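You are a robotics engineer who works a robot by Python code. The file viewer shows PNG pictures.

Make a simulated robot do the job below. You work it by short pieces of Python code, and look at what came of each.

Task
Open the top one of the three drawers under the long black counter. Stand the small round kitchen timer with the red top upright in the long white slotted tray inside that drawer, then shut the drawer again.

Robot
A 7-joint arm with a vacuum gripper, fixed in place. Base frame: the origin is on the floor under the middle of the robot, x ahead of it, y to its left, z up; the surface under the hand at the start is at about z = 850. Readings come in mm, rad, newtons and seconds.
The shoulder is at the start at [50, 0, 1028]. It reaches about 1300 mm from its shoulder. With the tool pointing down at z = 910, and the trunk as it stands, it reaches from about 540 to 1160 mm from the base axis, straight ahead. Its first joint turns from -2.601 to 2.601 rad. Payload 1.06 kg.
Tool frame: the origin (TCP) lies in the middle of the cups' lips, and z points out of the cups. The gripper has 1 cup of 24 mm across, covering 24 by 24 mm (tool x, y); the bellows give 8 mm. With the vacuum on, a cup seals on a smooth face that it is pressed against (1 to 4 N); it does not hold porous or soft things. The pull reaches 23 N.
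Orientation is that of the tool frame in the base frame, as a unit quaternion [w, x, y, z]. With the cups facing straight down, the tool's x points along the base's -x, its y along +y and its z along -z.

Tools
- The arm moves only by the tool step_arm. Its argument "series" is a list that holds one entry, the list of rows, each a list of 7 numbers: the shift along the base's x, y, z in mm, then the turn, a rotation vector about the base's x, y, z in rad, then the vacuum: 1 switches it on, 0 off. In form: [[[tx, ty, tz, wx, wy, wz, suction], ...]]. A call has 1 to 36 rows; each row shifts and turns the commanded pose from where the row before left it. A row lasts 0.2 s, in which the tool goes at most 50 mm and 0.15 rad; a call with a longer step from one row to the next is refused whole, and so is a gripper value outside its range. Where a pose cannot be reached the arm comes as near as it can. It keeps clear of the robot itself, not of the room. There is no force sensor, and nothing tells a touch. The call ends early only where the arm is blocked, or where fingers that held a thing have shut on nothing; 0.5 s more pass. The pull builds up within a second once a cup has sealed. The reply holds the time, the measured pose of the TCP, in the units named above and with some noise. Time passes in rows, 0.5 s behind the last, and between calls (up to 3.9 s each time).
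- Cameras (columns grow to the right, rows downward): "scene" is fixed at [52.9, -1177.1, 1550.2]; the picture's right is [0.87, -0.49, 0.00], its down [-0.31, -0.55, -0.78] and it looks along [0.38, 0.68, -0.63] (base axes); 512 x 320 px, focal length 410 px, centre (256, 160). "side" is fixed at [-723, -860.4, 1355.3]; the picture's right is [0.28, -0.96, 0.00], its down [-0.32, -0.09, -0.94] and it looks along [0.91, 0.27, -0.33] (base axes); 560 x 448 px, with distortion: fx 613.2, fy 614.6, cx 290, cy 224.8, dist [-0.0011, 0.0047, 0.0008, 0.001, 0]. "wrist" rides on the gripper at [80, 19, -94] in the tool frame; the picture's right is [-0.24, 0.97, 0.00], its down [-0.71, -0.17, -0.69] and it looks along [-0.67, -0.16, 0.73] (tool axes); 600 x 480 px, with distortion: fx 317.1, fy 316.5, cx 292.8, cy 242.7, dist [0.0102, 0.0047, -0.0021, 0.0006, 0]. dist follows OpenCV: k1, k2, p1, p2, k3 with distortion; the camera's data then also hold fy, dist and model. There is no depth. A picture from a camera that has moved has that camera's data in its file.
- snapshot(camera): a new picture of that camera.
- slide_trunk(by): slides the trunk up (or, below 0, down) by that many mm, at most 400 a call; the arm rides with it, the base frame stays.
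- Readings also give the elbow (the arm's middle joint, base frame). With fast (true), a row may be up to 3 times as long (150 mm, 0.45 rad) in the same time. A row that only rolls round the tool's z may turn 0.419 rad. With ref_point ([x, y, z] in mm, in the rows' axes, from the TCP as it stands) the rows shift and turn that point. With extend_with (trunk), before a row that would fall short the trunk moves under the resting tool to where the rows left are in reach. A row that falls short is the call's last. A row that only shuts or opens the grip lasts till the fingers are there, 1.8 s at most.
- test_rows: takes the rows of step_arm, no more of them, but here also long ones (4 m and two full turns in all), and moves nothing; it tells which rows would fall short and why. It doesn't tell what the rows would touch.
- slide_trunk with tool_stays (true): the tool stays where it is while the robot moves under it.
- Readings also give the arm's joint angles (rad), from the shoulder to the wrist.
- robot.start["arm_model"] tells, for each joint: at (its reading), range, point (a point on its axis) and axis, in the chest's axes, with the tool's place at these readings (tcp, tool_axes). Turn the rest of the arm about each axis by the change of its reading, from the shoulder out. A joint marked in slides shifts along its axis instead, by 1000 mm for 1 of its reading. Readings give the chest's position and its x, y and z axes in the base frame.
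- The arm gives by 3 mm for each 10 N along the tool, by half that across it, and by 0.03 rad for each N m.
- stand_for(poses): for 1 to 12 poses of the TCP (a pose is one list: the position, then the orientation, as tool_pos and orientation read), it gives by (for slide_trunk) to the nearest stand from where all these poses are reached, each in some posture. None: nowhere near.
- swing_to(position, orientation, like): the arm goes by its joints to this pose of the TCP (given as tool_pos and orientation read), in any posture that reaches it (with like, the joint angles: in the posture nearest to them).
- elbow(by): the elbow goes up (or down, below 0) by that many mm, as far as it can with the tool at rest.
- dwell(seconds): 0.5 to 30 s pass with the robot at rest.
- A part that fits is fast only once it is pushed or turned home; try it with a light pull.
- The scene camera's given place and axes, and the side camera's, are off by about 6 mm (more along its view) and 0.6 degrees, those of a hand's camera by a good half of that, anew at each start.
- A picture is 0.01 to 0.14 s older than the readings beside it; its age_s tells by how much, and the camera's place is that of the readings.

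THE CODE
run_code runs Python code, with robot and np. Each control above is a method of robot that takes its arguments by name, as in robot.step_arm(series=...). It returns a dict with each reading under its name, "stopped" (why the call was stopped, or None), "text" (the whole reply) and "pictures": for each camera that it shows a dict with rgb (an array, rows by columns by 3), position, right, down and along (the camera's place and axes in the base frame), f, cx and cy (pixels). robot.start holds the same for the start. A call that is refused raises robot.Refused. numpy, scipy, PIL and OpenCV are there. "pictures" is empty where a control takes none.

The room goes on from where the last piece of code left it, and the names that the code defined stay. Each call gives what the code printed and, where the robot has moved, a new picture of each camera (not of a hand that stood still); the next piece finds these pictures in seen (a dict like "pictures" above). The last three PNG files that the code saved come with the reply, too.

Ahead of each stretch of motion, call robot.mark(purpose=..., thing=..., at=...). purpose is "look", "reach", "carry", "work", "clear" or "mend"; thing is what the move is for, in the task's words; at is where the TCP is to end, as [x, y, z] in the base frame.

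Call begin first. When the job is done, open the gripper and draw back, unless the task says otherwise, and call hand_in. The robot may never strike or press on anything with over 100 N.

Request:
begin()

```text
The code runs in /workdir/runs/start0.
t: 0.0
tool_pos: [646.9, -441.8, 1080.0]
orientation: [0.0, 0.0, 1.0, 0.0]
joint angles: [0.637, 1.89, 0.12, 0.182, 0.0, -1.89, -0.637]
elbow: [569.8, -385.6, 1241.1]
trunk travel left (down, up): [-523.0, 187.0]
chest position: [0.2, -0.9, 1028.7]
chest axes: [[1.0, -0.0002, 0.0], [0.0002, 1.0, 0.0], [0.0, 0.0, 1.0]]
at 0 s; pictures: scene, wrist, side
```

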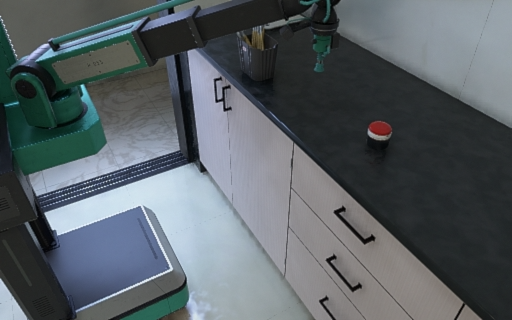

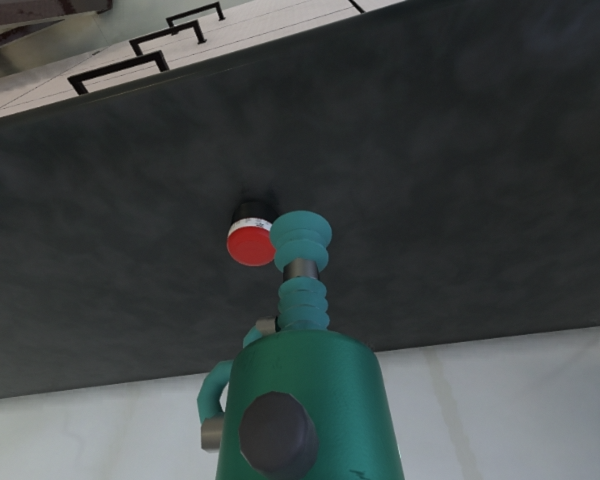

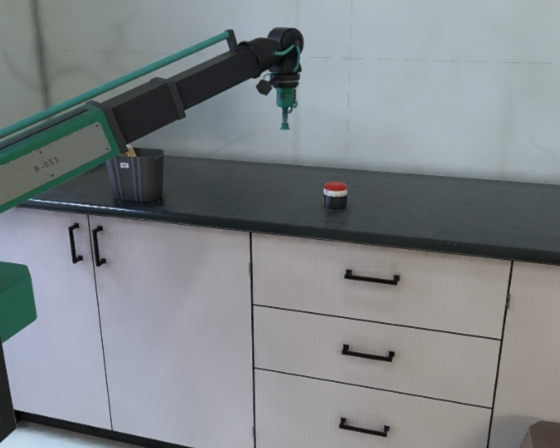

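```python
import json
from PIL import Image
S=robot.start
print(S.keys())
for k,v in S.items():
    if k!='pictures': print(k,v)
for n,p in S['pictures'].items():
    print(n,{k:v for k,v in p.items() if k!='rgb'})
    im=Image.fromarray(p['rgb']); im.resize((im.width*3,im.height*3),Image.LANCZOS).save(n+'_0.png')
print([x for x in dir(robot) if not x.startswith('_')])
```

```text
dict_keys(['stopped', 'text', 't', 'tool_pos', 'orientation', 'joint angles', 'elbow', 'trunk travel left (down, up)', 'chest position', 'chest axes', 'pictures', 'arm_model'])
stopped None
text t: 0.0
tool_pos: [646.9, -441.8, 1080.0]
orientation: [0.0, 0.0, 1.0, 0.0]
joint angles: [0.637, 1.89, 0.12, 0.182, 0.0, -1.89, -0.637]
elbow: [569.8, -385.6, 1241.1]
trunk travel left (down, up): [-523.0, 187.0]
chest position: [0.2, -0.9, 1028.7]
chest axes: [[1.0, -0.0002, 0.0], [0.0002, 1.0, 0.0], [0.0, 0.0, 1.0]]
t 0.0
tool_pos [646.9, -441.8, 1080.0]
orientation [0.0, 0.0, 1.0, 0.0]
joint angles [0.637, 1.89, 0.12, 0.182, 0.0, -1.89, -0.637]
elbow [569.8, -385.6, 1241.1]
trunk travel left (down, up) [-523.0, 187.0]
chest position [0.2, -0.9, 1028.7]
chest axes [[1.0, -0.0002, 0.0], [0.0002, 1.0, 0.0], [0.0, 0.0, 1.0]]
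arm_model {'at': [0.63705, 1.89037, 0.11973, 0.18186, 0.0, -1.89037, -0.63687], 'range': [[-2.56563, 2.56563], [0.66323, 2.40855], [0.0, 0.31416], [0.0, 0.31416], [-2.86234, 2.86234], [-2.00713, 2.00713], [-3.00197, 3.00197]], 'point': [[50.0, 0.0, -129.9], [50.0, 0.0, 0.1], [416.1, -270.9, 150.8], [570.2, -384.9, 214.2], [570.2, -384.9, 214.2], [646.5, -441.3, 245.6], [646.5, -441.3, 180.6]], 'axis': [[0.0, 0.0, -1.0], [-0.5948, -0.8038, 0.0], [0.7632, -0.5647, 0.3141], [0.7632, -0.5647, 0.3141], [0.7632, -0.5647, 0.3141], [-0.5948, -0.8038, 0.0], [0.0, 0.0, -1.0]], 'slides': [False, False, True, True, False, False, False], 'tcp': [646.5, -441.3, 52.6], 'tool_axes': [[-1.0, 0.0002, 0.0], [0.0002, 1.0, 0.0], [0.0, 0.0, -1.0]]}
scene {'position': array([   52.9, -1177.1,  1550.2]), 'right': array([ 0.8741, -0.4858,  0.    ]), 'down': array([-0.3064, -0.5512, -0.7761]), 'along': array([ 0.377 ,  0.6783, -0.6306]), 'f': 409.8, 'cx': 256.0, 'cy': 160.0, 'age_s': 0.124}
wrist {'position': array([ 568.1, -422.7, 1174.9]), 'right': array([ 0.2353,  0.972 , -0.001 ]), 'down': array([ 0.7082, -0.1707,  0.685 ]), 'along': array([ 0.6655, -0.1618, -0.7285]), 'f': 317.1, 'cx': 292.8, 'cy': 242.7, 'fy': 316.5, 'dist': array([ 0.0102,  0.0047, -0.0021,  0.0006,  0.    ]), 'model': 'radial', 'age_s': 0.13}
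side {'position': array([-723. , -860.4, 1355.3]), 'right': array([ 0.2809, -0.9597,  0.    ]), 'down': array([-0.3179, -0.093 , -0.9436]), 'along': array([ 0.9056,  0.265 , -0.3312]), 'f': 613.2, 'cx': 290.0, 'cy': 224.8, 'fy': 614.6, 'dist': array([-0.0011,  0.0047,  0.0008,  0.001 ,  0.    ]), 'model': 'radial', 'age_s': 0.129}
['Refused', 'start']
at 0 s; pictures: scene_0.png, wrist_0.png, side_0.png
```

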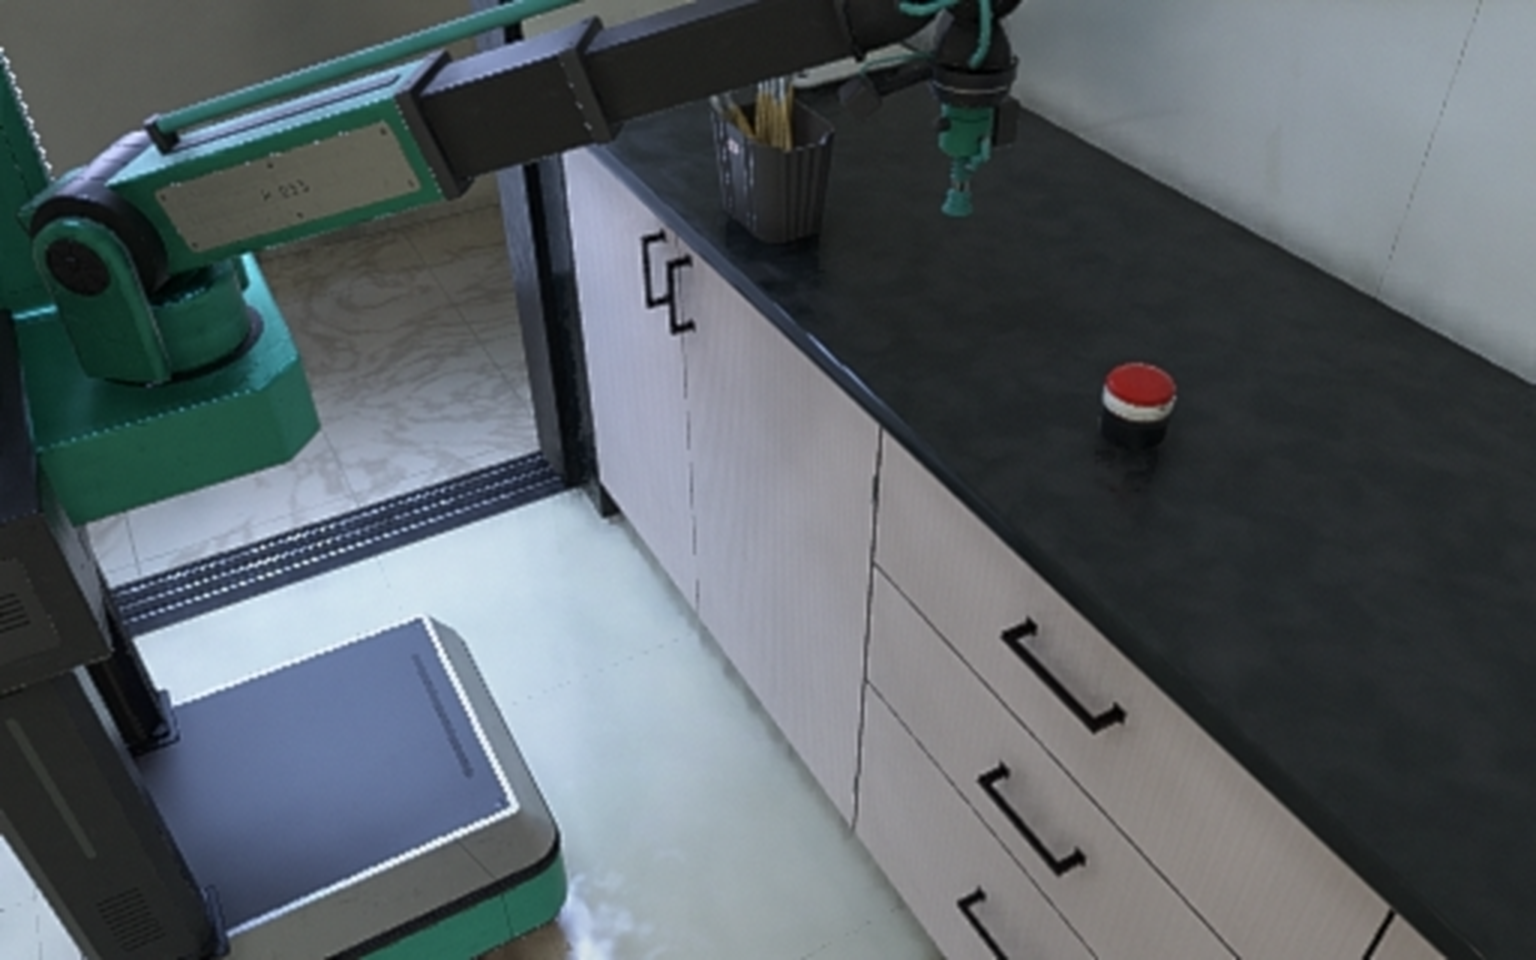

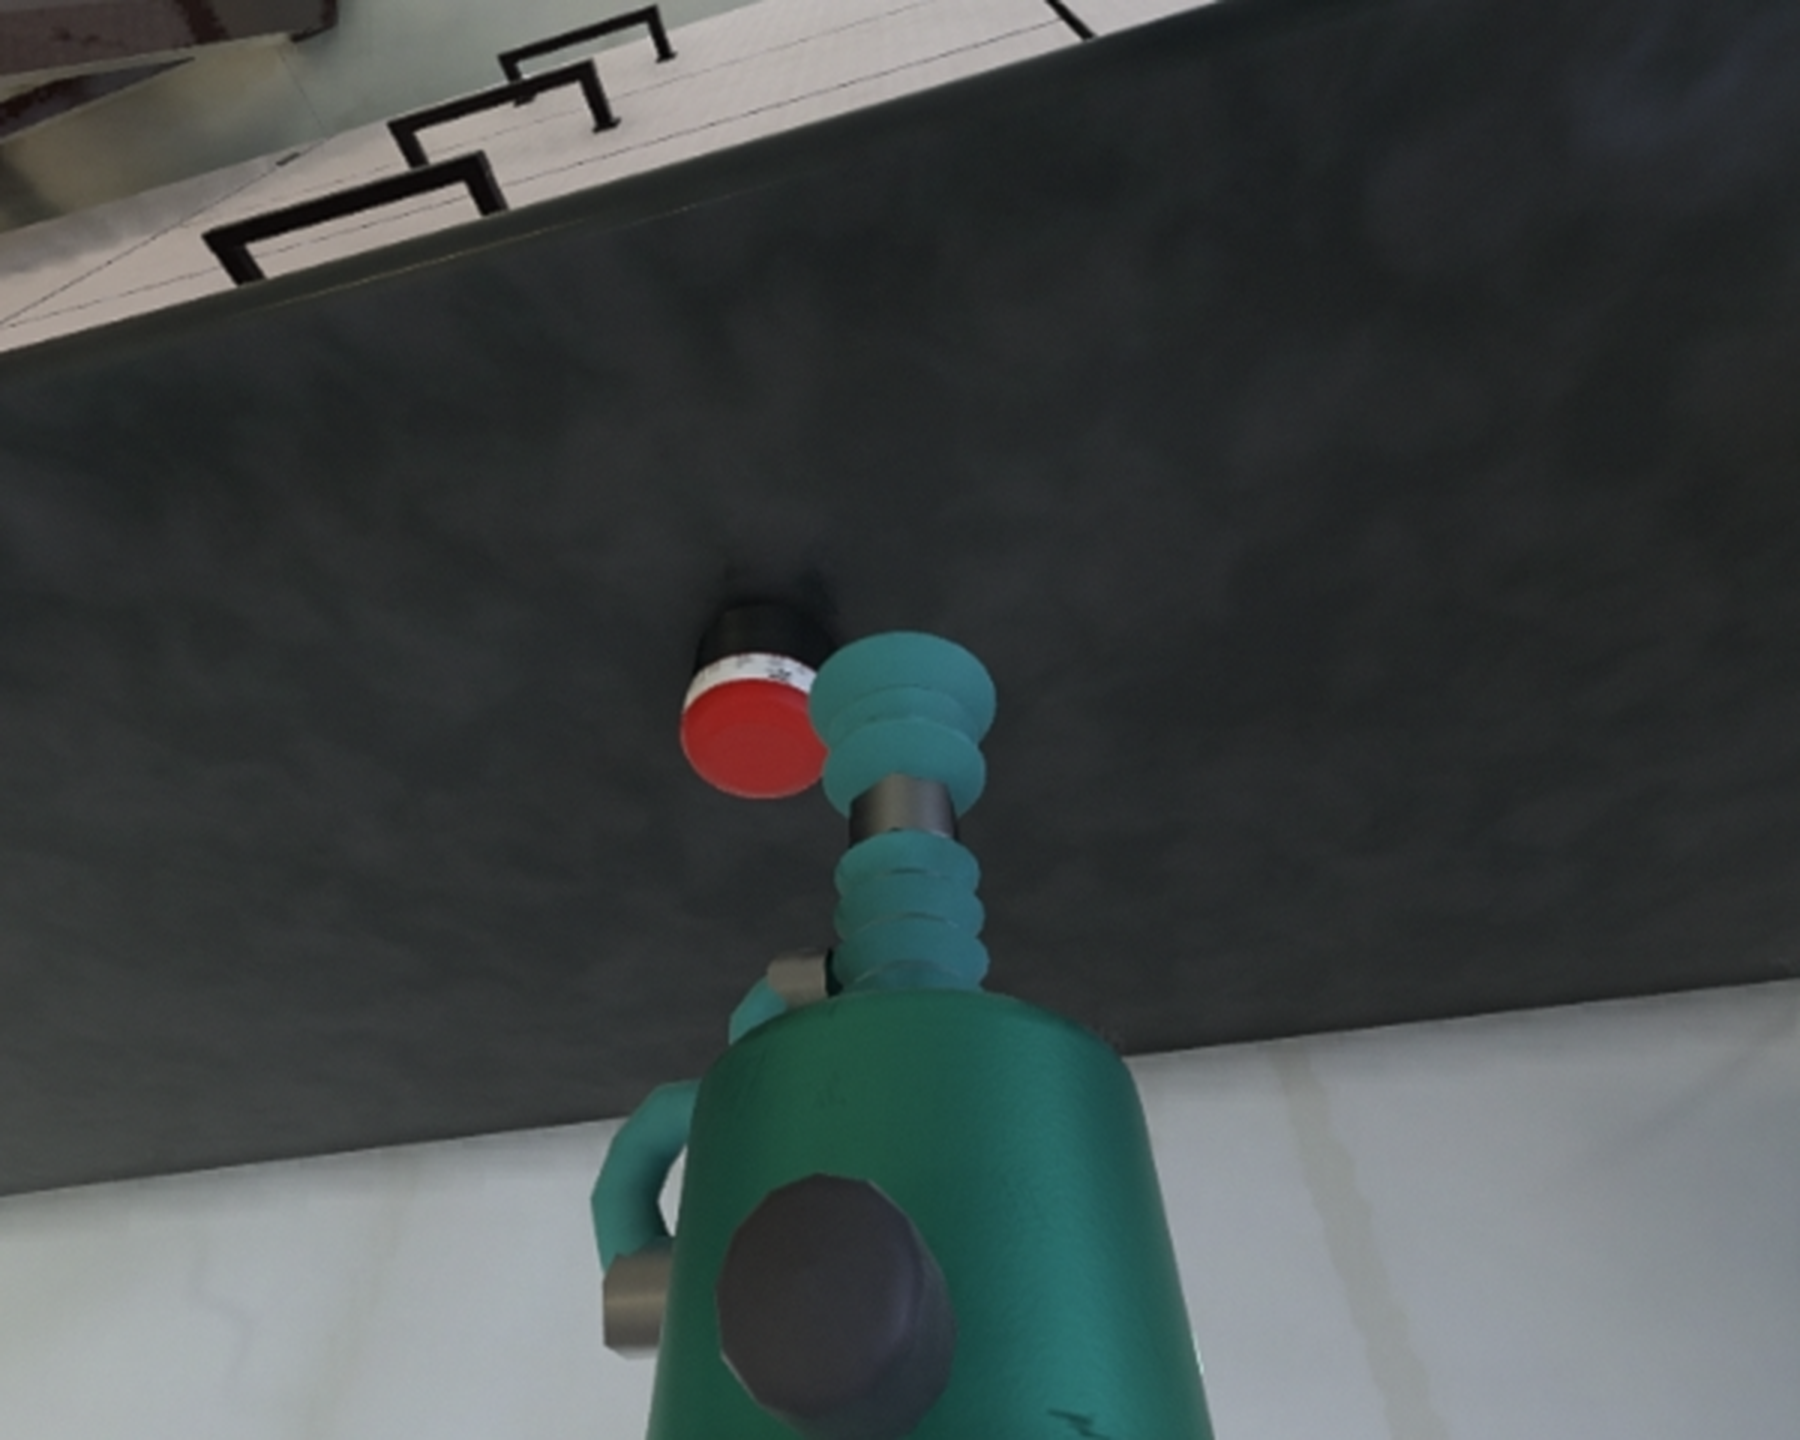

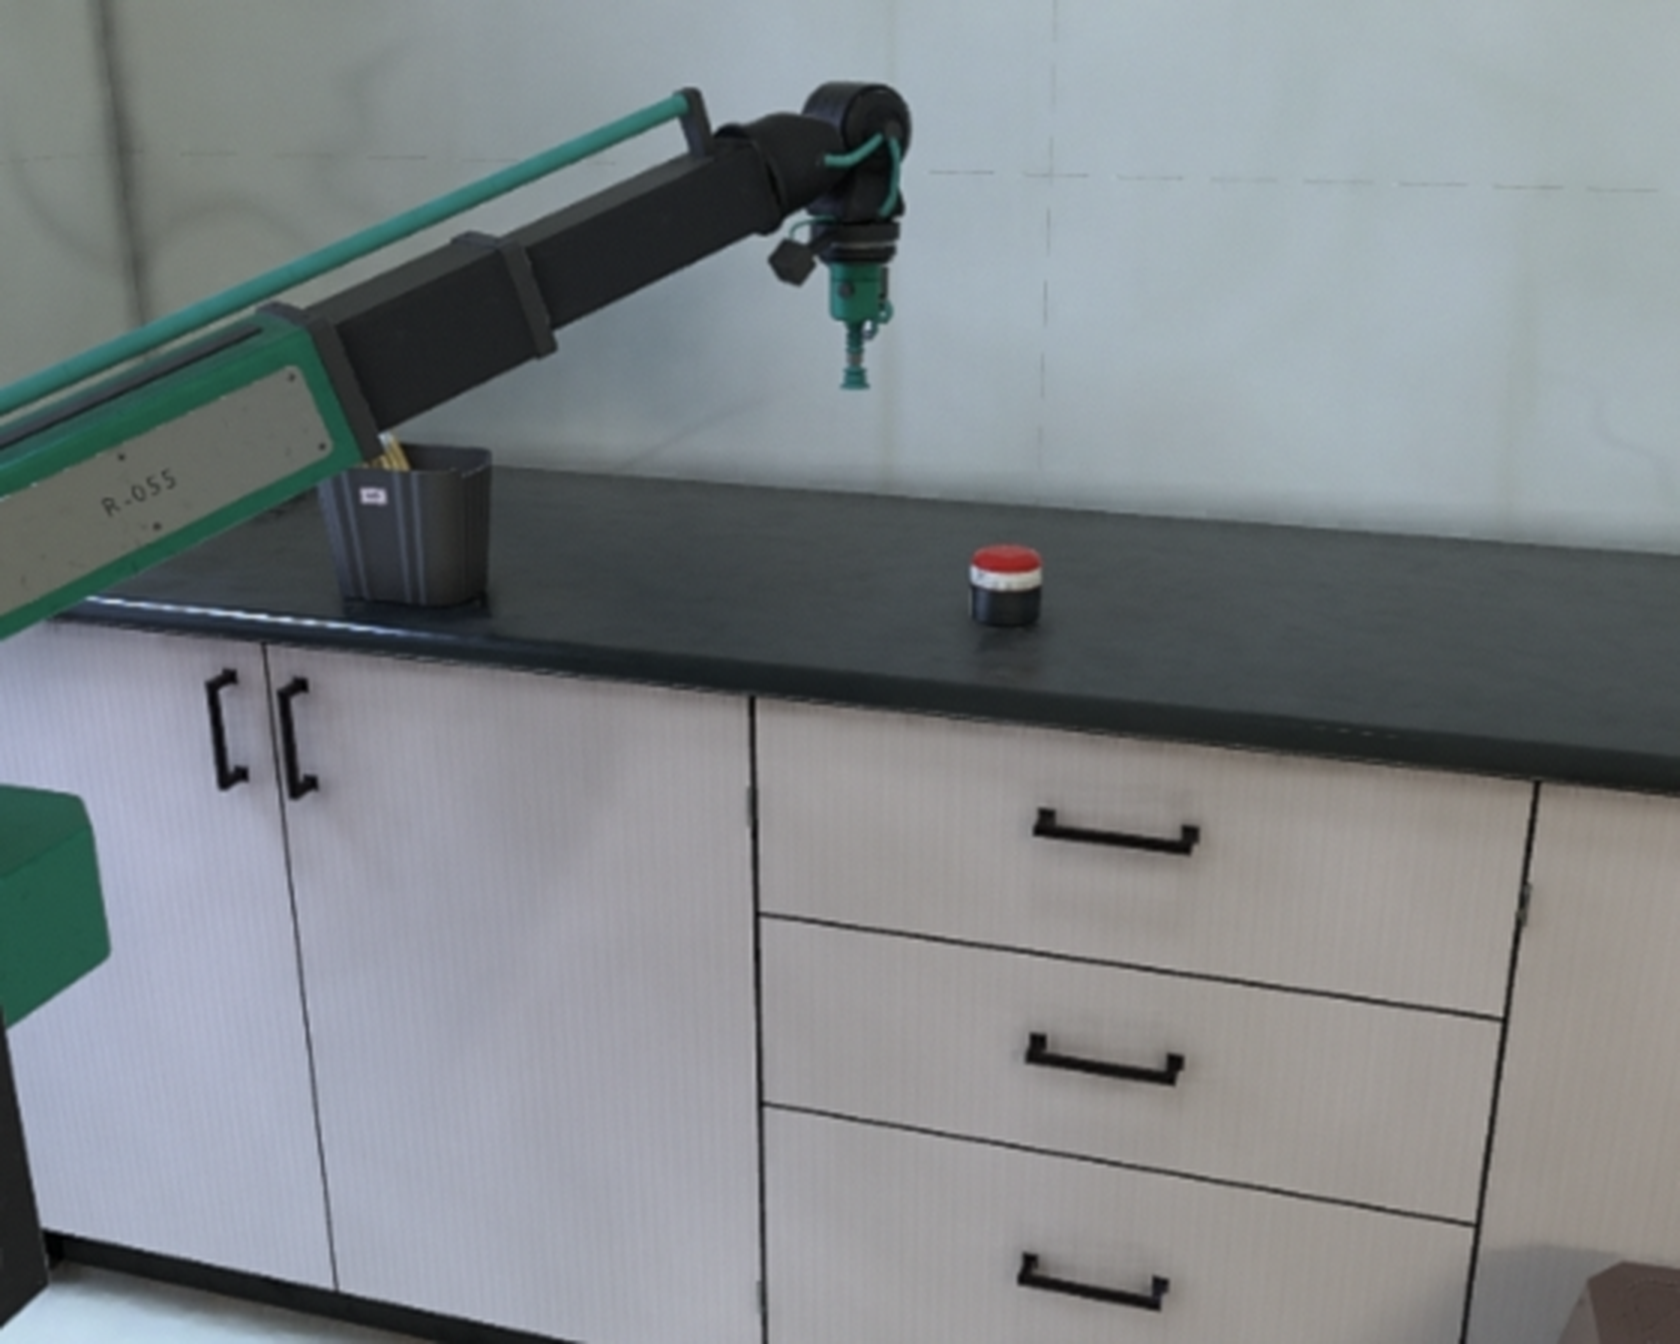

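```python
import cv2
from scipy.spatial.transform import Rotation as Rot
from scipy.optimize import least_squares
np.set_printoptions(precision=3,suppress=True,linewidth=160)
def K(c): return np.array([[c['f'],0,c['cx']],[0,c.get('fy',c['f']),c['cy']],[0,0,1.]])
def D(c): return np.array(c.get('dist',np.zeros(5)),float)
def Rc(c):
    R=np.array([c['right'],c['down'],c['along']],float); u,s,vt=np.linalg.svd(R); return u@vt
def ray(c,uv):
    n=cv2.undistortPoints(np.array([[uv]],float),K(c),D(c))[0,0]
    d=Rc(c).T@np.array([n[0],n[1],1.]); return np.array(c['position'],float),d/np.linalg.norm(d)
def proj(c,P):
    P=np.atleast_2d(np.array(P,float)); q=(P-c['position'])@Rc(c).T
    return cv2.projectPoints(q,np.zeros(3),np.zeros(3),K(c),D(c))[0][:,0].squeeze()
def tri(obs):
    A=np.zeros((3,3));b=np.zeros(3)
    for c,uv in obs:
        o,d=ray(c,uv);M=np.eye(3)-np.outer(d,d);A+=M;b+=M@o
    P=np.linalg.solve(A,b)
    return P,[np.round(proj(c,P)-uv,1) for c,uv in obs]
def hit(c,uv,ax,val):
    o,d=ray(c,uv);return o+d*(val-o[ax])/d[ax]
def crop(c,box,s,name,gamma=1.0):
    a=c['rgb'] if isinstance(c,dict) else c
    a=(255*(np.clip(a,0,255)/255.)**gamma).astype(np.uint8)
    im=Image.fromarray(a).crop(box); im=im.resize((im.width*s,im.height*s),Image.BICUBIC); im.save(name); return im
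def avg(cam,n=6):
    ps=[robot.snapshot(camera=cam)['pictures'][cam] for i in range(n)]
    c=dict(ps[-1]); c['rgb']=np.mean([p['rgb'].astype(float) for p in ps],0)
    for k in ['position','right','down','along']: c[k]=np.mean([p[k] for p in ps],0)
    return c
sc0,wr0,sd0=avg('scene'),avg('wrist'),avg('side')
def u3(x,y): return np.array([(x+.5)/3-.5,(y+.5)/3-.5])
print('cup',tri([(sc0,u3(957,209)),(sd0,u3(855,387))]))
print('cup proj',proj(sc0,S['tool_pos'])*3+1,proj(sd0,S['tool_pos'])*3+1,proj(wr0,S['tool_pos'])*3+1)
print('timer',tri([(sc0,u3(1140,382)),(sd0,u3(1006,554)),(wr0,u3(759,745))]))
print('h1 L',tri([(sc0,u3(1007,636)),(sd0,u3(1037,828)),(wr0,u3(478,160))]))
print('h1 R',tri([(sc0,u3(1094,726)),(sd0,u3(1188,848)),(wr0,u3(213,240))]))
print('h2 L',tri([(sc0,u3(983,781)),(sd0,u3(1029,1056)),(wr0,u3(588,66))]))
print('h2 R',tri([(sc0,u3(1063,869)),(sd0,u3(1172,1079)),(wr0,u3(395,128))]))
print('corner L1',tri([(sc0,u3(874,564)),(sd0,u3(757,913))]))
print('corner L2',tri([(sc0,u3(866,680)),(sd0,u3(761,1104))]))
print('corner L0',tri([(sc0,u3(881,428)),(sd0,u3(752,697))]))
print('corner R0',tri([(sc0,u3(1392,912)),(sd0,u3(1537,782))]))
crop(sc0,(280,110,480,320),6,'a.png',0.7);crop(sd0,(230,170,560,448),5,'b.png',0.7);crop(wr0,(0,0,400,280),4,'c.png',0.6)
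```

```text
cup (array([ 629.863, -452.27 , 1093.579]), [array([-0.1, -0.5]), array([0.3, 0.5])])
cup proj [964.384 212.776] [849.4   401.206] [879.922 683.893]
timer (array([ 801.816, -531.644,  916.772]), [array([ 1.2, -1.3]), array([-2.1,  1.8]), array([-4.3,  1.1])])
h1 L (array([ 622.247, -603.771,  742.04 ]), [array([ 1.3, -1.3]), array([-1.1,  1.6]), array([-2.9, -1.3])])
h1 R (array([ 622.198, -724.94 ,  741.915]), [array([ 2.1, -0.7]), array([-1.3,  1. ]), array([-2.6, -2.8])])
h2 L (array([ 622.084, -605.141,  532.924]), [array([ 1. , -1.2]), array([-0.3,  1.3]), array([-1.3, -1.4])])
h2 R (array([ 624.466, -725.714,  532.571]), [array([ 0.7, -0.5]), array([-0.2,  0.5]), array([-0.6, -1. ])])
corner L1 (array([ 638.471, -360.455,  625.133]), [array([-0.3, -1. ]), array([0.8, 1. ])])
corner L2 (array([ 640.291, -359.224,  432.254]), [array([-0.2, -0.8]), array([0.7, 0.8])])
corner L0 (array([ 628.202, -366.965,  825.68 ]), [array([-0.7, -2.6]), array([2. , 2.6])])
corner R0 (array([ 625.008, -982.586,  827.863]), [array([-0.7, -1.8]), array([1.3, 0.9])])
at 0 s; pictures: a.png, b.png, c.png
```

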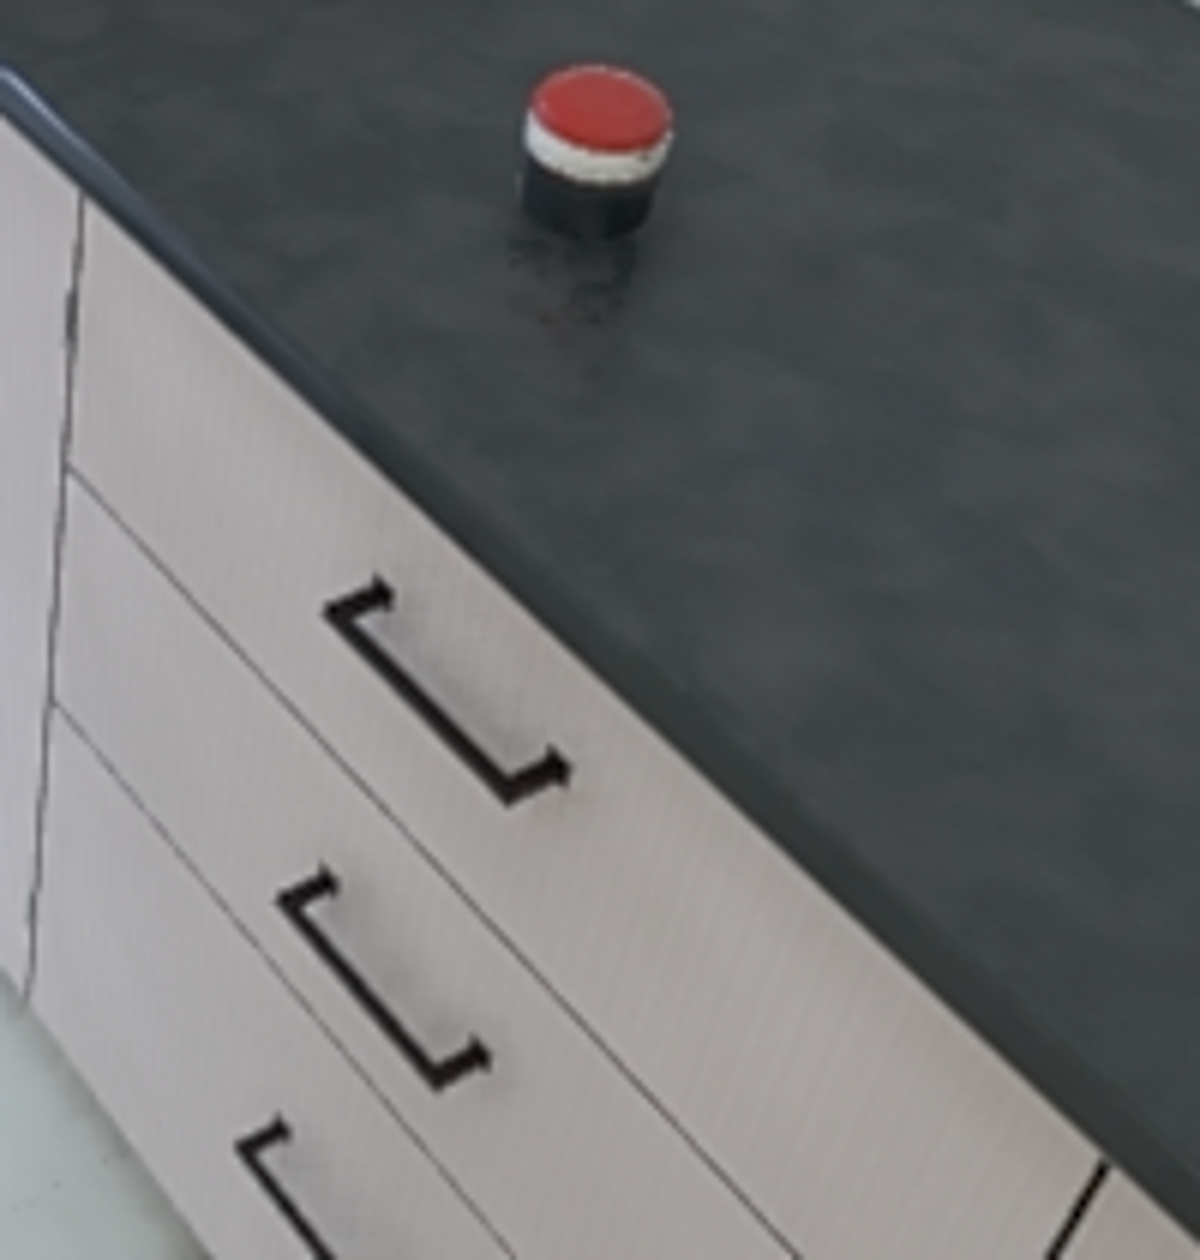

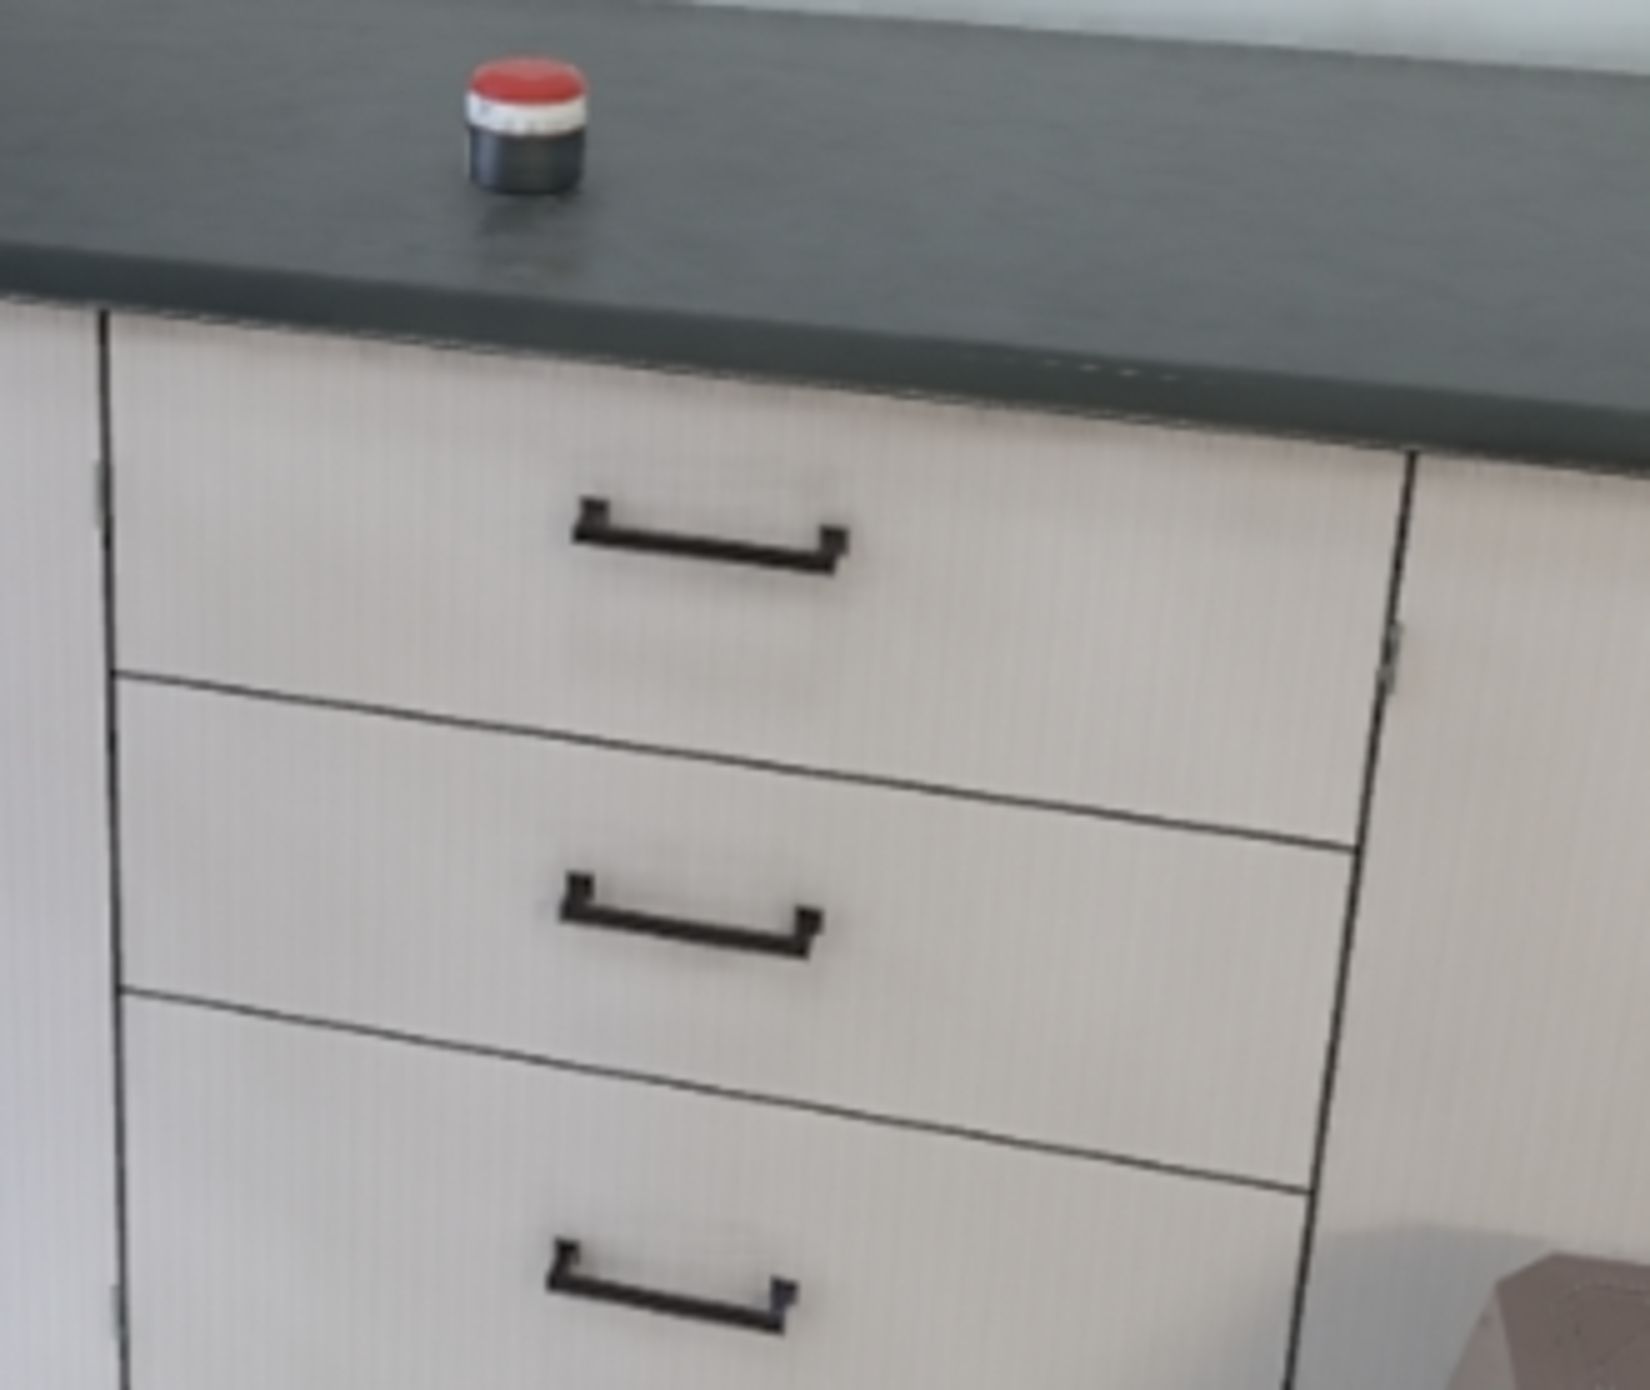

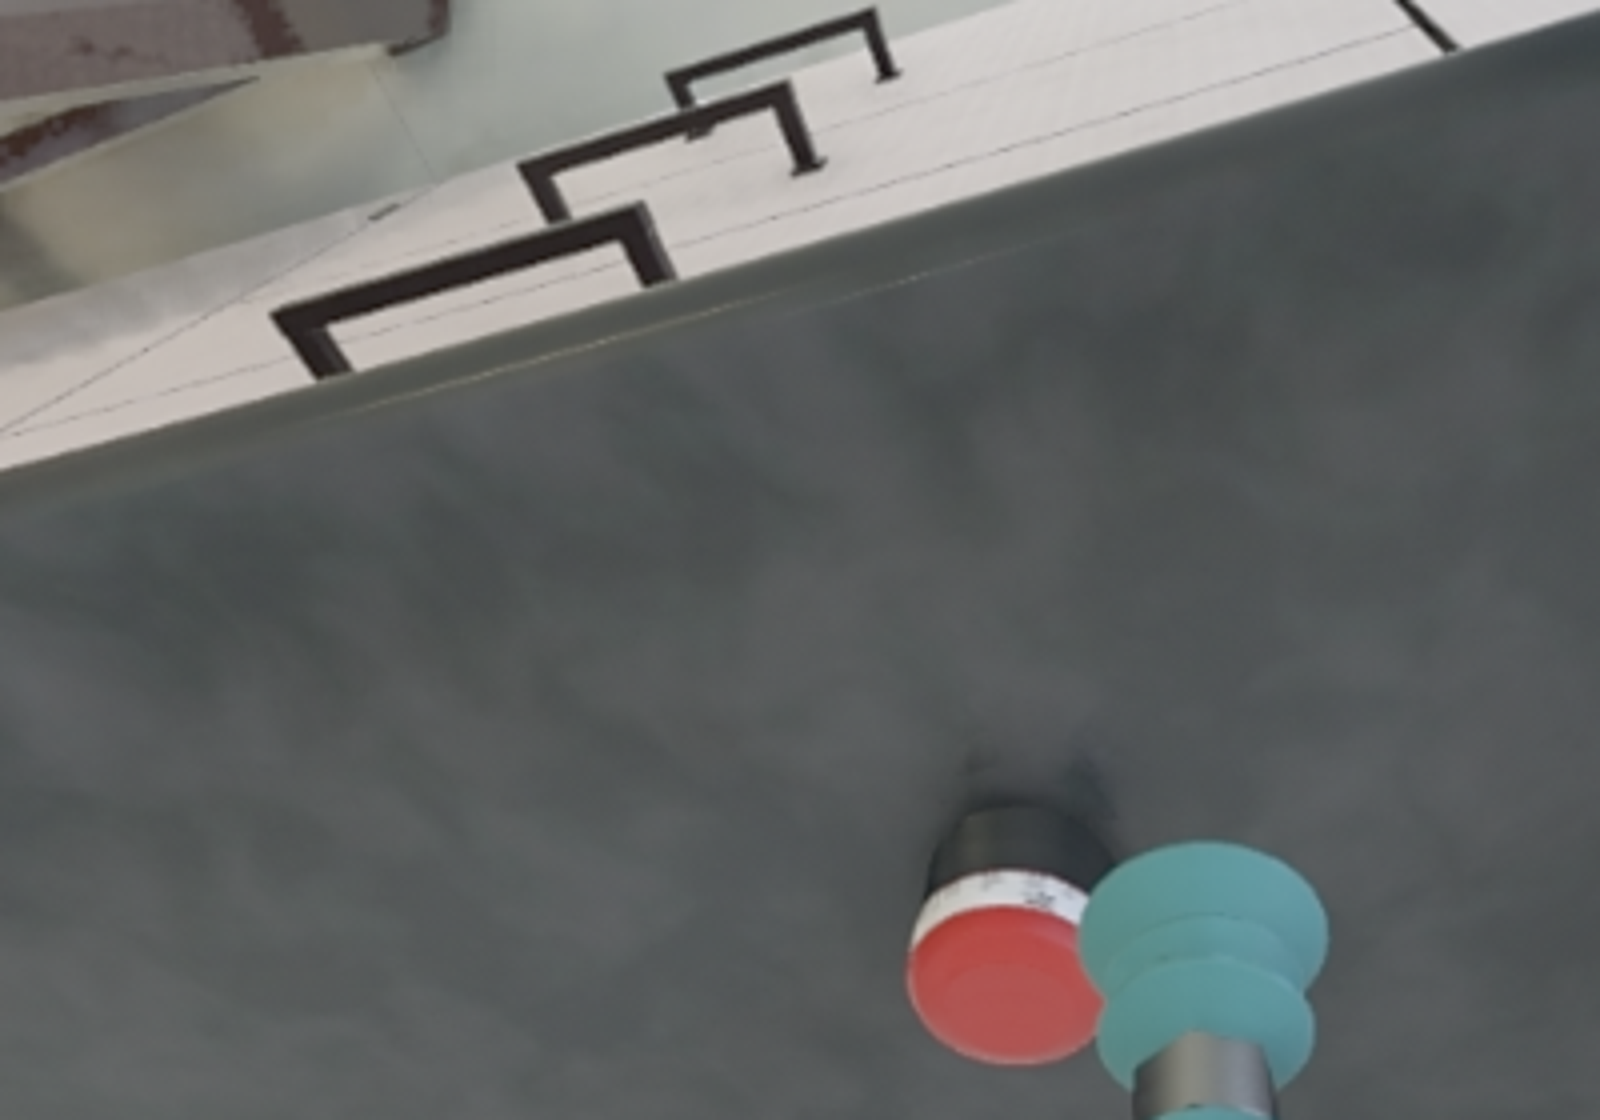

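```python
crop(sc0,(295,20,345,80),16,'a.png',0.7);crop(sd0,(250,70,315,140),14,'b.png',0.8);crop(wr0,(215,190,345,300),9,'c.png',0.7)
for x in (300,400,500,600): print(hit(sd0,(541,421),0,x))
print(hit(wr0,(105,12),2,0))
```

```text
[  300.    -1034.784   652.028]
[  400.    -1051.83    583.282]
[  500.    -1068.877   514.536]
[  600.    -1085.923   445.79 ]
[  587.86  -1008.141     0.   ]
at 0 s; pictures: a.png, b.png, c.png
```

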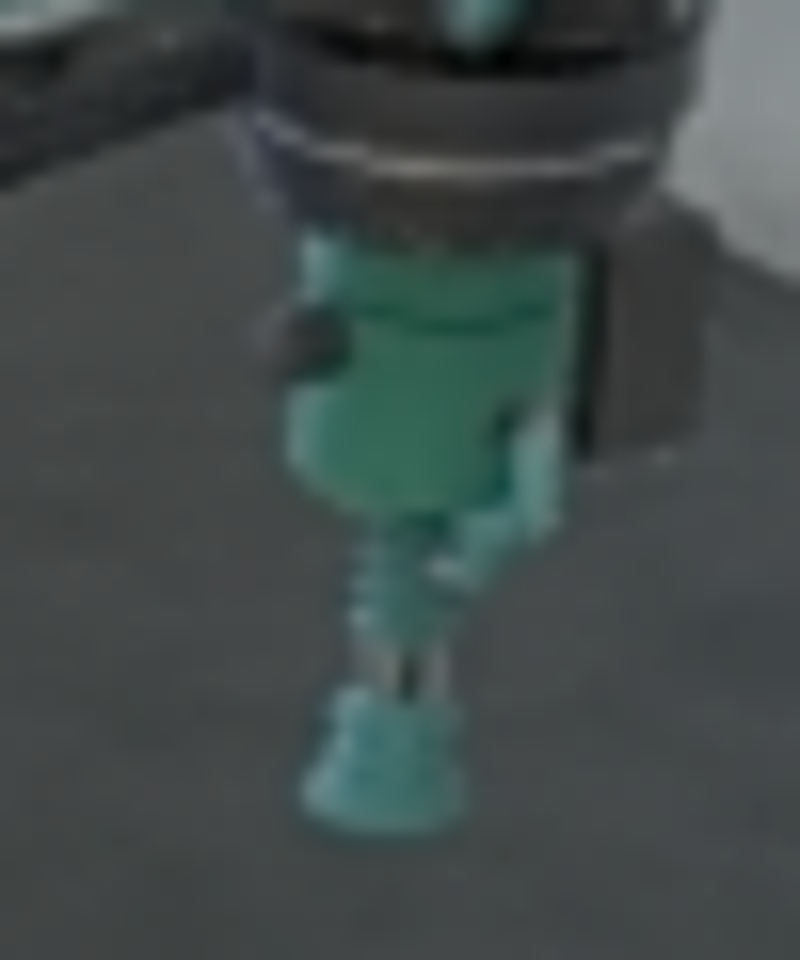

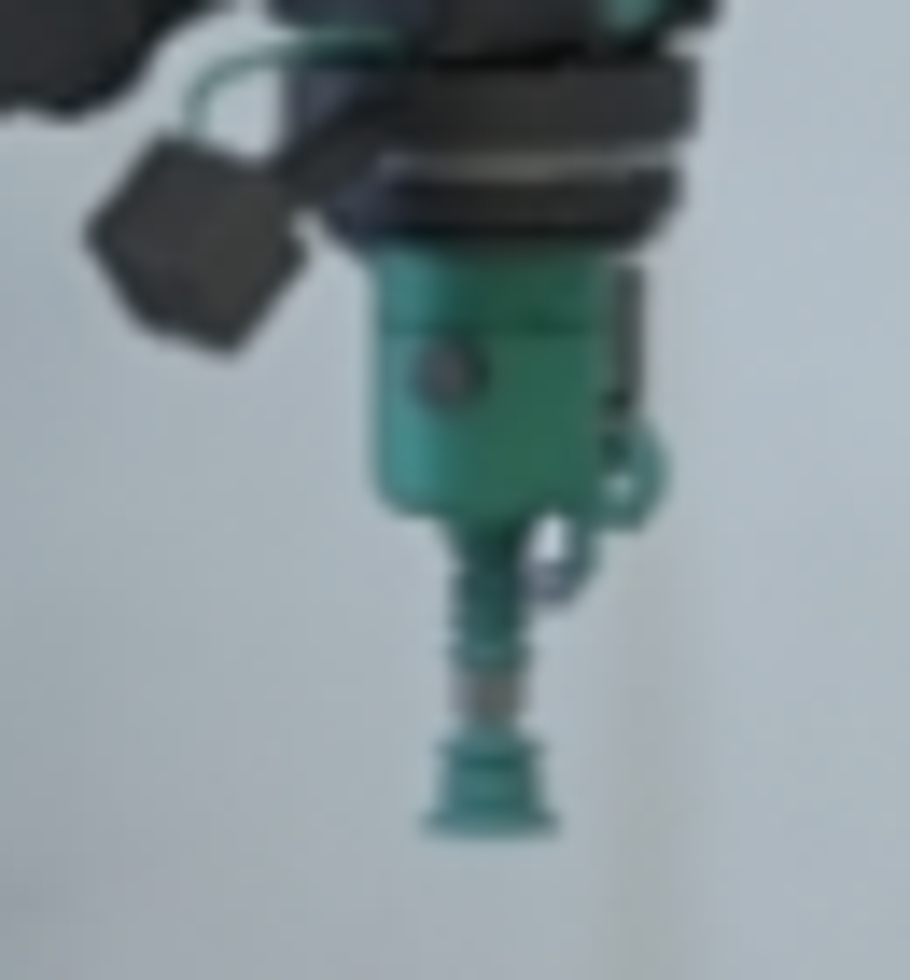

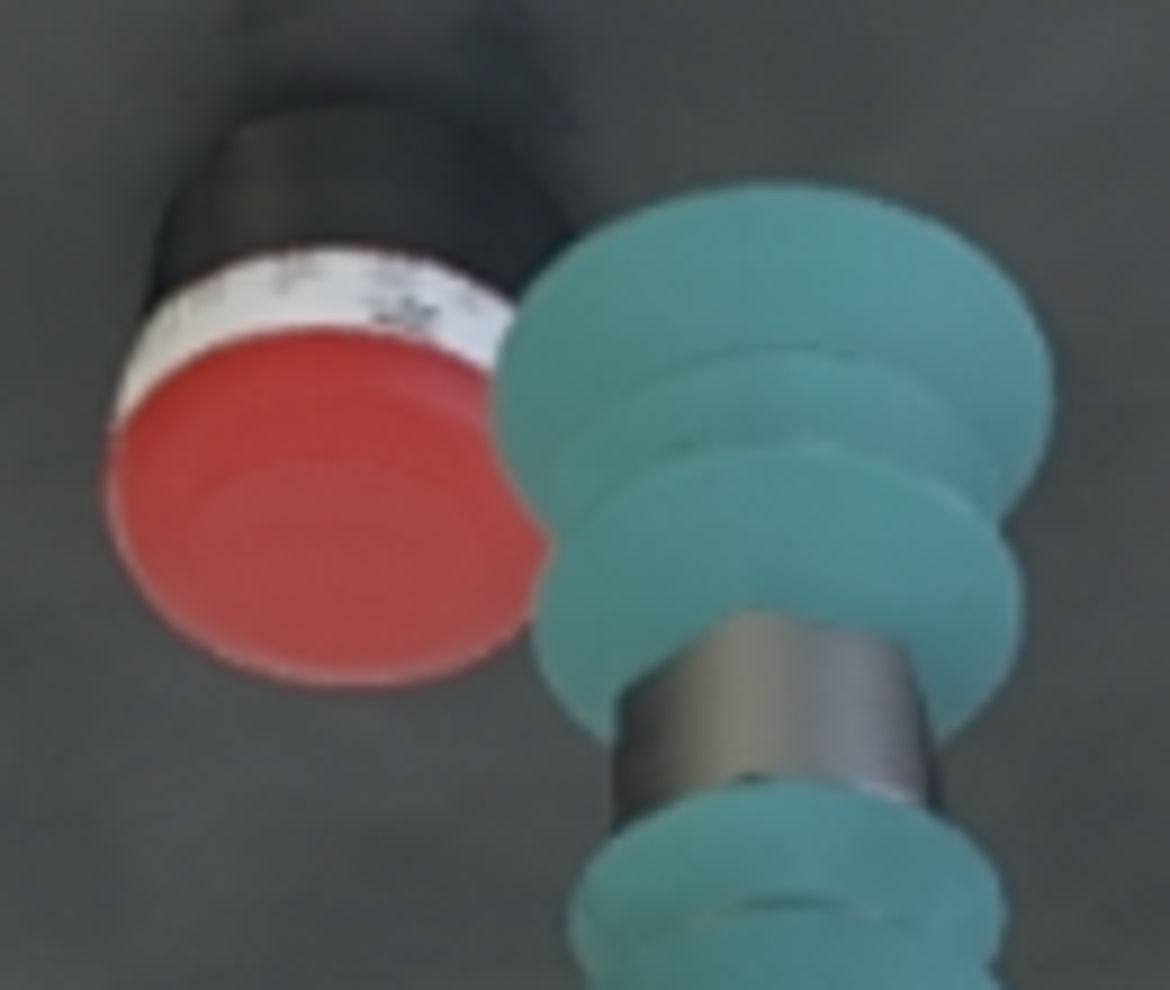

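```python
from scipy.ndimage import map_coordinates
def uc(x,y,s,o): return np.array([(x+.5)/s-.5+o[0],(y+.5)/s-.5+o[1]])
def ridge(c,a,b,n=8,w=3.0):
    g=np.asarray(c['rgb'],float).mean(2);a=np.array(a,float);b=np.array(b,float)
    t=(b-a)/np.linalg.norm(b-a);nn=np.array([-t[1],t[0]]);L=np.linalg.norm(b-a)/n;out=[]
    for i in range(n):
        p=a+(b-a)*(i+.5)/n;ss=np.arange(-w,w+.01,.2)
        for it in range(2):
            pts=p+ss[:,None,None]*nn+np.linspace(-L/2,L/2,15)[None,:,None]*t
            pr=map_coordinates(g,[pts[...,1],pts[...,0]],order=1,mode='nearest').mean(1)
            d=np.linspace(pr[0],pr[-1],len(pr))-pr;d=np.clip(d-0.35*d.max(),0,None)
            p=p+nn*(d*ss).sum()/d.sum()
        out.append(p)
    return np.array(out)
def quatR(q): return Rot.from_quat([q[1],q[2],q[3],q[0]]).as_matrix()
R0=quatR(S['orientation'])
sc0['id']=0;sd0['id']=1;wr0['id']=2
LO=[]
def addl(c,name,a,b,n=6,w=3.0,sig=0.3): LO.append((c,name,ridge(c,a,b,n,w),sig))
A=lambda x,y:uc(x,y,6,(280,110));B=lambda x,y:uc(x,y,5,(230,170));C=lambda x,y:uc(x,y,4,(0,0))
addl(sc0,'z1',A(95,495),A(780,1236));addl(sc0,'z2',A(75,728),A(495,1238));addl(sc0,'yL',A(79,230),A(30,980),sig=.6)
addl(sc0,'h1',A(360,632),A(490,775),3,4);addl(sc0,'h2',A(305,920),A(420,1060),3,4)
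addl(sd0,'z1',B(140,678),B(1330,846));addl(sd0,'z2',B(145,994),B(1290,1188));addl(sd0,'yL',B(107,560),B(122,1250),sig=.6);addl(sd0,'yR',B(1378,720),B(1292,1370),sig=.6)
addl(sd0,'h1',B(620,538),B(800,560),3,5);addl(sd0,'h2',B(605,917),B(780,942),3,5);addl(sd0,'h3',B(595,1288),B(755,1318),3,5)
addl(wr0,'z1',C(720,236),C(1380,39));addl(wr0,'z1',C(30,429),C(260,364),3);addl(wr0,'z2',C(860,117),C(1200,14),4);addl(wr0,'yR',C(40,410),C(330,248),4,sig=.8)
addl(wr0,'yL',C(1408,8),C(1445,40),2,4,sig=.8)
addl(wr0,'h1',C(350,305),C(600,231),3,8);addl(wr0,'h2',C(570,159),C(750,104),3,6,sig=.5);addl(wr0,'h3',C(705,70),C(850,24),3,5)
PO=[(sc0,np.array(S['tool_pos']),np.array([318.6,69.2]),.5),(sd0,np.array(S['tool_pos']),np.array([284.5,128.5]),.5)]
# free points
FO=[(sc0,'tim',A(601,103),.7),(sd0,'tim',B(528,74),.7),(wr0,'tim',uc(337,535,9,(215,190)),1.5),
    (sc0,'f2L',A(325,884),.7),(sd0,'f2L',B(580,885),.5),(wr0,'f2L',C(808,167),.7),
    (sc0,'f2R',A(479,1055),.7),(sd0,'f2R',B(809,921),.5),
    (sc0,'f1L',A(381,594),.7),(sd0,'f1L',B(594,511),.5),(sc0,'f1R',A(558,767),.7),(sd0,'f1R',B(834,540),.5),
    (sc0,'f3L',A(279,1131),.7),(sd0,'f3L',B(567,1252),.5),(wr0,'f3L',C(887,76),.7),(sd0,'f3R',B(784,1291),.5),(wr0,'f3R',C(698,134),.8)]
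lip=np.array([uc(x,y,9,(215,190)) for x,y in [(775,181),(1054,400),(493,398),(580,241),(965,240),(1010,512),(530,510)]])
names=['xf','yaw','z1','z2','yL','yR','hx','h1','h2','h3','fL','fR','tx','ty','tz']
g0=np.array([655,0,615,420,-355,-975,30,735,530,330,-605,-722,805,-530,910.])
def cor(c,x):
    e=x[6*c['id']:6*c['id']+6];R=Rc(c);d=dict(c)
    d['position']=np.array(c['position'])+R.T@e[:3]
    R2=Rot.from_rotvec(e[3:]/1000).as_matrix()@R;d['right'],d['down'],d['along']=R2;return d
def W(g,dx,y,z): return np.array([g['xf']+dx+g['yaw']/1000*(y+665),y,z])
def line(g,n):
    if n in('z1','z2'): return W(g,0.3,-355,g[n]),W(g,0.3,-975,g[n])
    if n in('yL','yR'): return W(g,0.5,g[n],800),W(g,0.5,g[n],300)
    return W(g,-g['hx'],-600,g[n]),W(g,-g['hx'],-730,g[n])
def fp(g,n):
    if n=='tim': return np.array([g['tx'],g['ty'],g['tz']])
    return W(g,-1,g['f'+n[2]],g['h'+n[1]])
EXTRA=[]
def res(x):
    g=dict(zip(names,x[18:]));r=[]
    r+=list(x[:18]/np.array([5,5,9,8,8,8]*2+[3,3,4,4.5,4.5,4.5]))
    for c,n,pts,sig in LO:
        cc=cor(c,x);a,b=line(g,n);N=np.cross(a-cc['position'],b-cc['position']);N/=np.linalg.norm(N)
        r+=[N@ray(cc,p)[1]*c['f']/sig for p in pts]
    for c,P,uv,sig in PO: r+=list((proj(cor(c,x),P)-uv)/sig)
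    for c,n,uv,sig in FO: r+=list((proj(cor(c,x),fp(g,n))-uv)/sig)
    cc=cor(wr0,x);tcp=wr0['position']-Rw0@np.array([80,19,-94.])
    for p in lip:
        o,d=ray(cc,p);o=Rw0.T@(o-tcp);d=Rw0.T@d;q=o+d*(-0.5-o[2])/d[2];r.append((np.hypot(*q[:2])-12)/0.6)
    for f in EXTRA: r+=list(f(x,g))
    return np.array(r)
Rw0=R0
sol=least_squares(res,np.r_[np.zeros(18),g0],loss='soft_l1',diff_step=None,x_scale=1.0)
def rep(sol):
    sd=np.sqrt(np.diag(np.linalg.inv(sol.jac.T@sol.jac)))
    print(sol.x[:18].reshape(3,6));print({n:(round(v,1),round(s,1)) for n,v,s in zip(names,sol.x[18:].tolist(),sd[18:].tolist())});print('rms',np.sqrt((sol.fun**2).mean()))
rep(sol);print(np.round(sol.fun,1));X=sol.x
print(wr0['position'], robot.snapshot(camera='wrist')['text'])
```

```text
[[ 2.719 -0.787  1.387  2.669 -3.506 -4.722]
 [-0.354  2.763  1.597  5.875  1.673  4.193]
 [-2.95  -0.967  0.839 -1.392 -3.705 -8.755]]
{'xf': (653.7, 1.6), 'yaw': (0.3, 3.9), 'z1': (604.6, 3.3), 'z2': (410.8, 4.5), 'yL': (-348.8, 1.8), 'yR': (-980.6, 3.2), 'hx': (28.4, 0.3), 'h1': (731.8, 2.5), 'h2': (520.8, 3.8), 'h3': (294.7, 5.3), 'fL': (-606.3, 1.6), 'fR': (-724.2, 2.0), 'tx': (808.9, 2.7), 'ty': (-532.5, 1.5), 'tz': (907.0, 2.4)}
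rms 0.32936040616417256
[ 0.5 -0.2  0.2  0.3 -0.4 -0.6 -0.1  0.6  0.2  0.7  0.2  0.5 -1.  -0.3  0.2 -0.3 -0.8 -1.9  0.   0.   0.  -0.  -0.1 -0.2 -0.1 -0.2 -0.3 -0.3 -0.3 -0.3  0.7
  0.3  0.1 -0.  -0.1 -0.2  0.4  0.2  0.3  0.  -0.  -0.   0.   0.   0.   0.1  0.   0.1  0.1  0.   0.1  0.2  0.1  0.1  0.1  0.1 -0.  -0.  -0.   0.1  0.1  0.
 -0.   0.  -0.  -0.  -0.1 -0.2  0.  -0.2  0.1 -0.2 -0.2  0.  -0.2  0.  -0.  -0.   0.  -0.1 -0.1 -0.1 -0.1 -0.  -0.2  0.   0.   0.1  0.   0.  -0.1 -0.  -0.3
 -0.4  0.1  0.2 -0.4 -0.1 -0.2 -0.4  0.1  0.1  0.2 -0.7  0.4 -0.3 -0.2  0.  -0.  -0.2  0.2 -0.2  0.1  0.8 -0.8  0.2  0.1  0.1  0.1  0.2 -0.2 -0.1 -0.1  0.5
 -0.2  0.3  0.2  0.1  0.   0.1  0.3  0.5 -0.7 -0.2 -0.5  0.3  0.3 -0.   0.2  0.1  0.4  0.5  0.4  0.1  0.4  0.1  0.9  0.5]
[ 568.1 -422.7 1174.9] taken
at 0 s; pictures: none, as the robot has not moved
```

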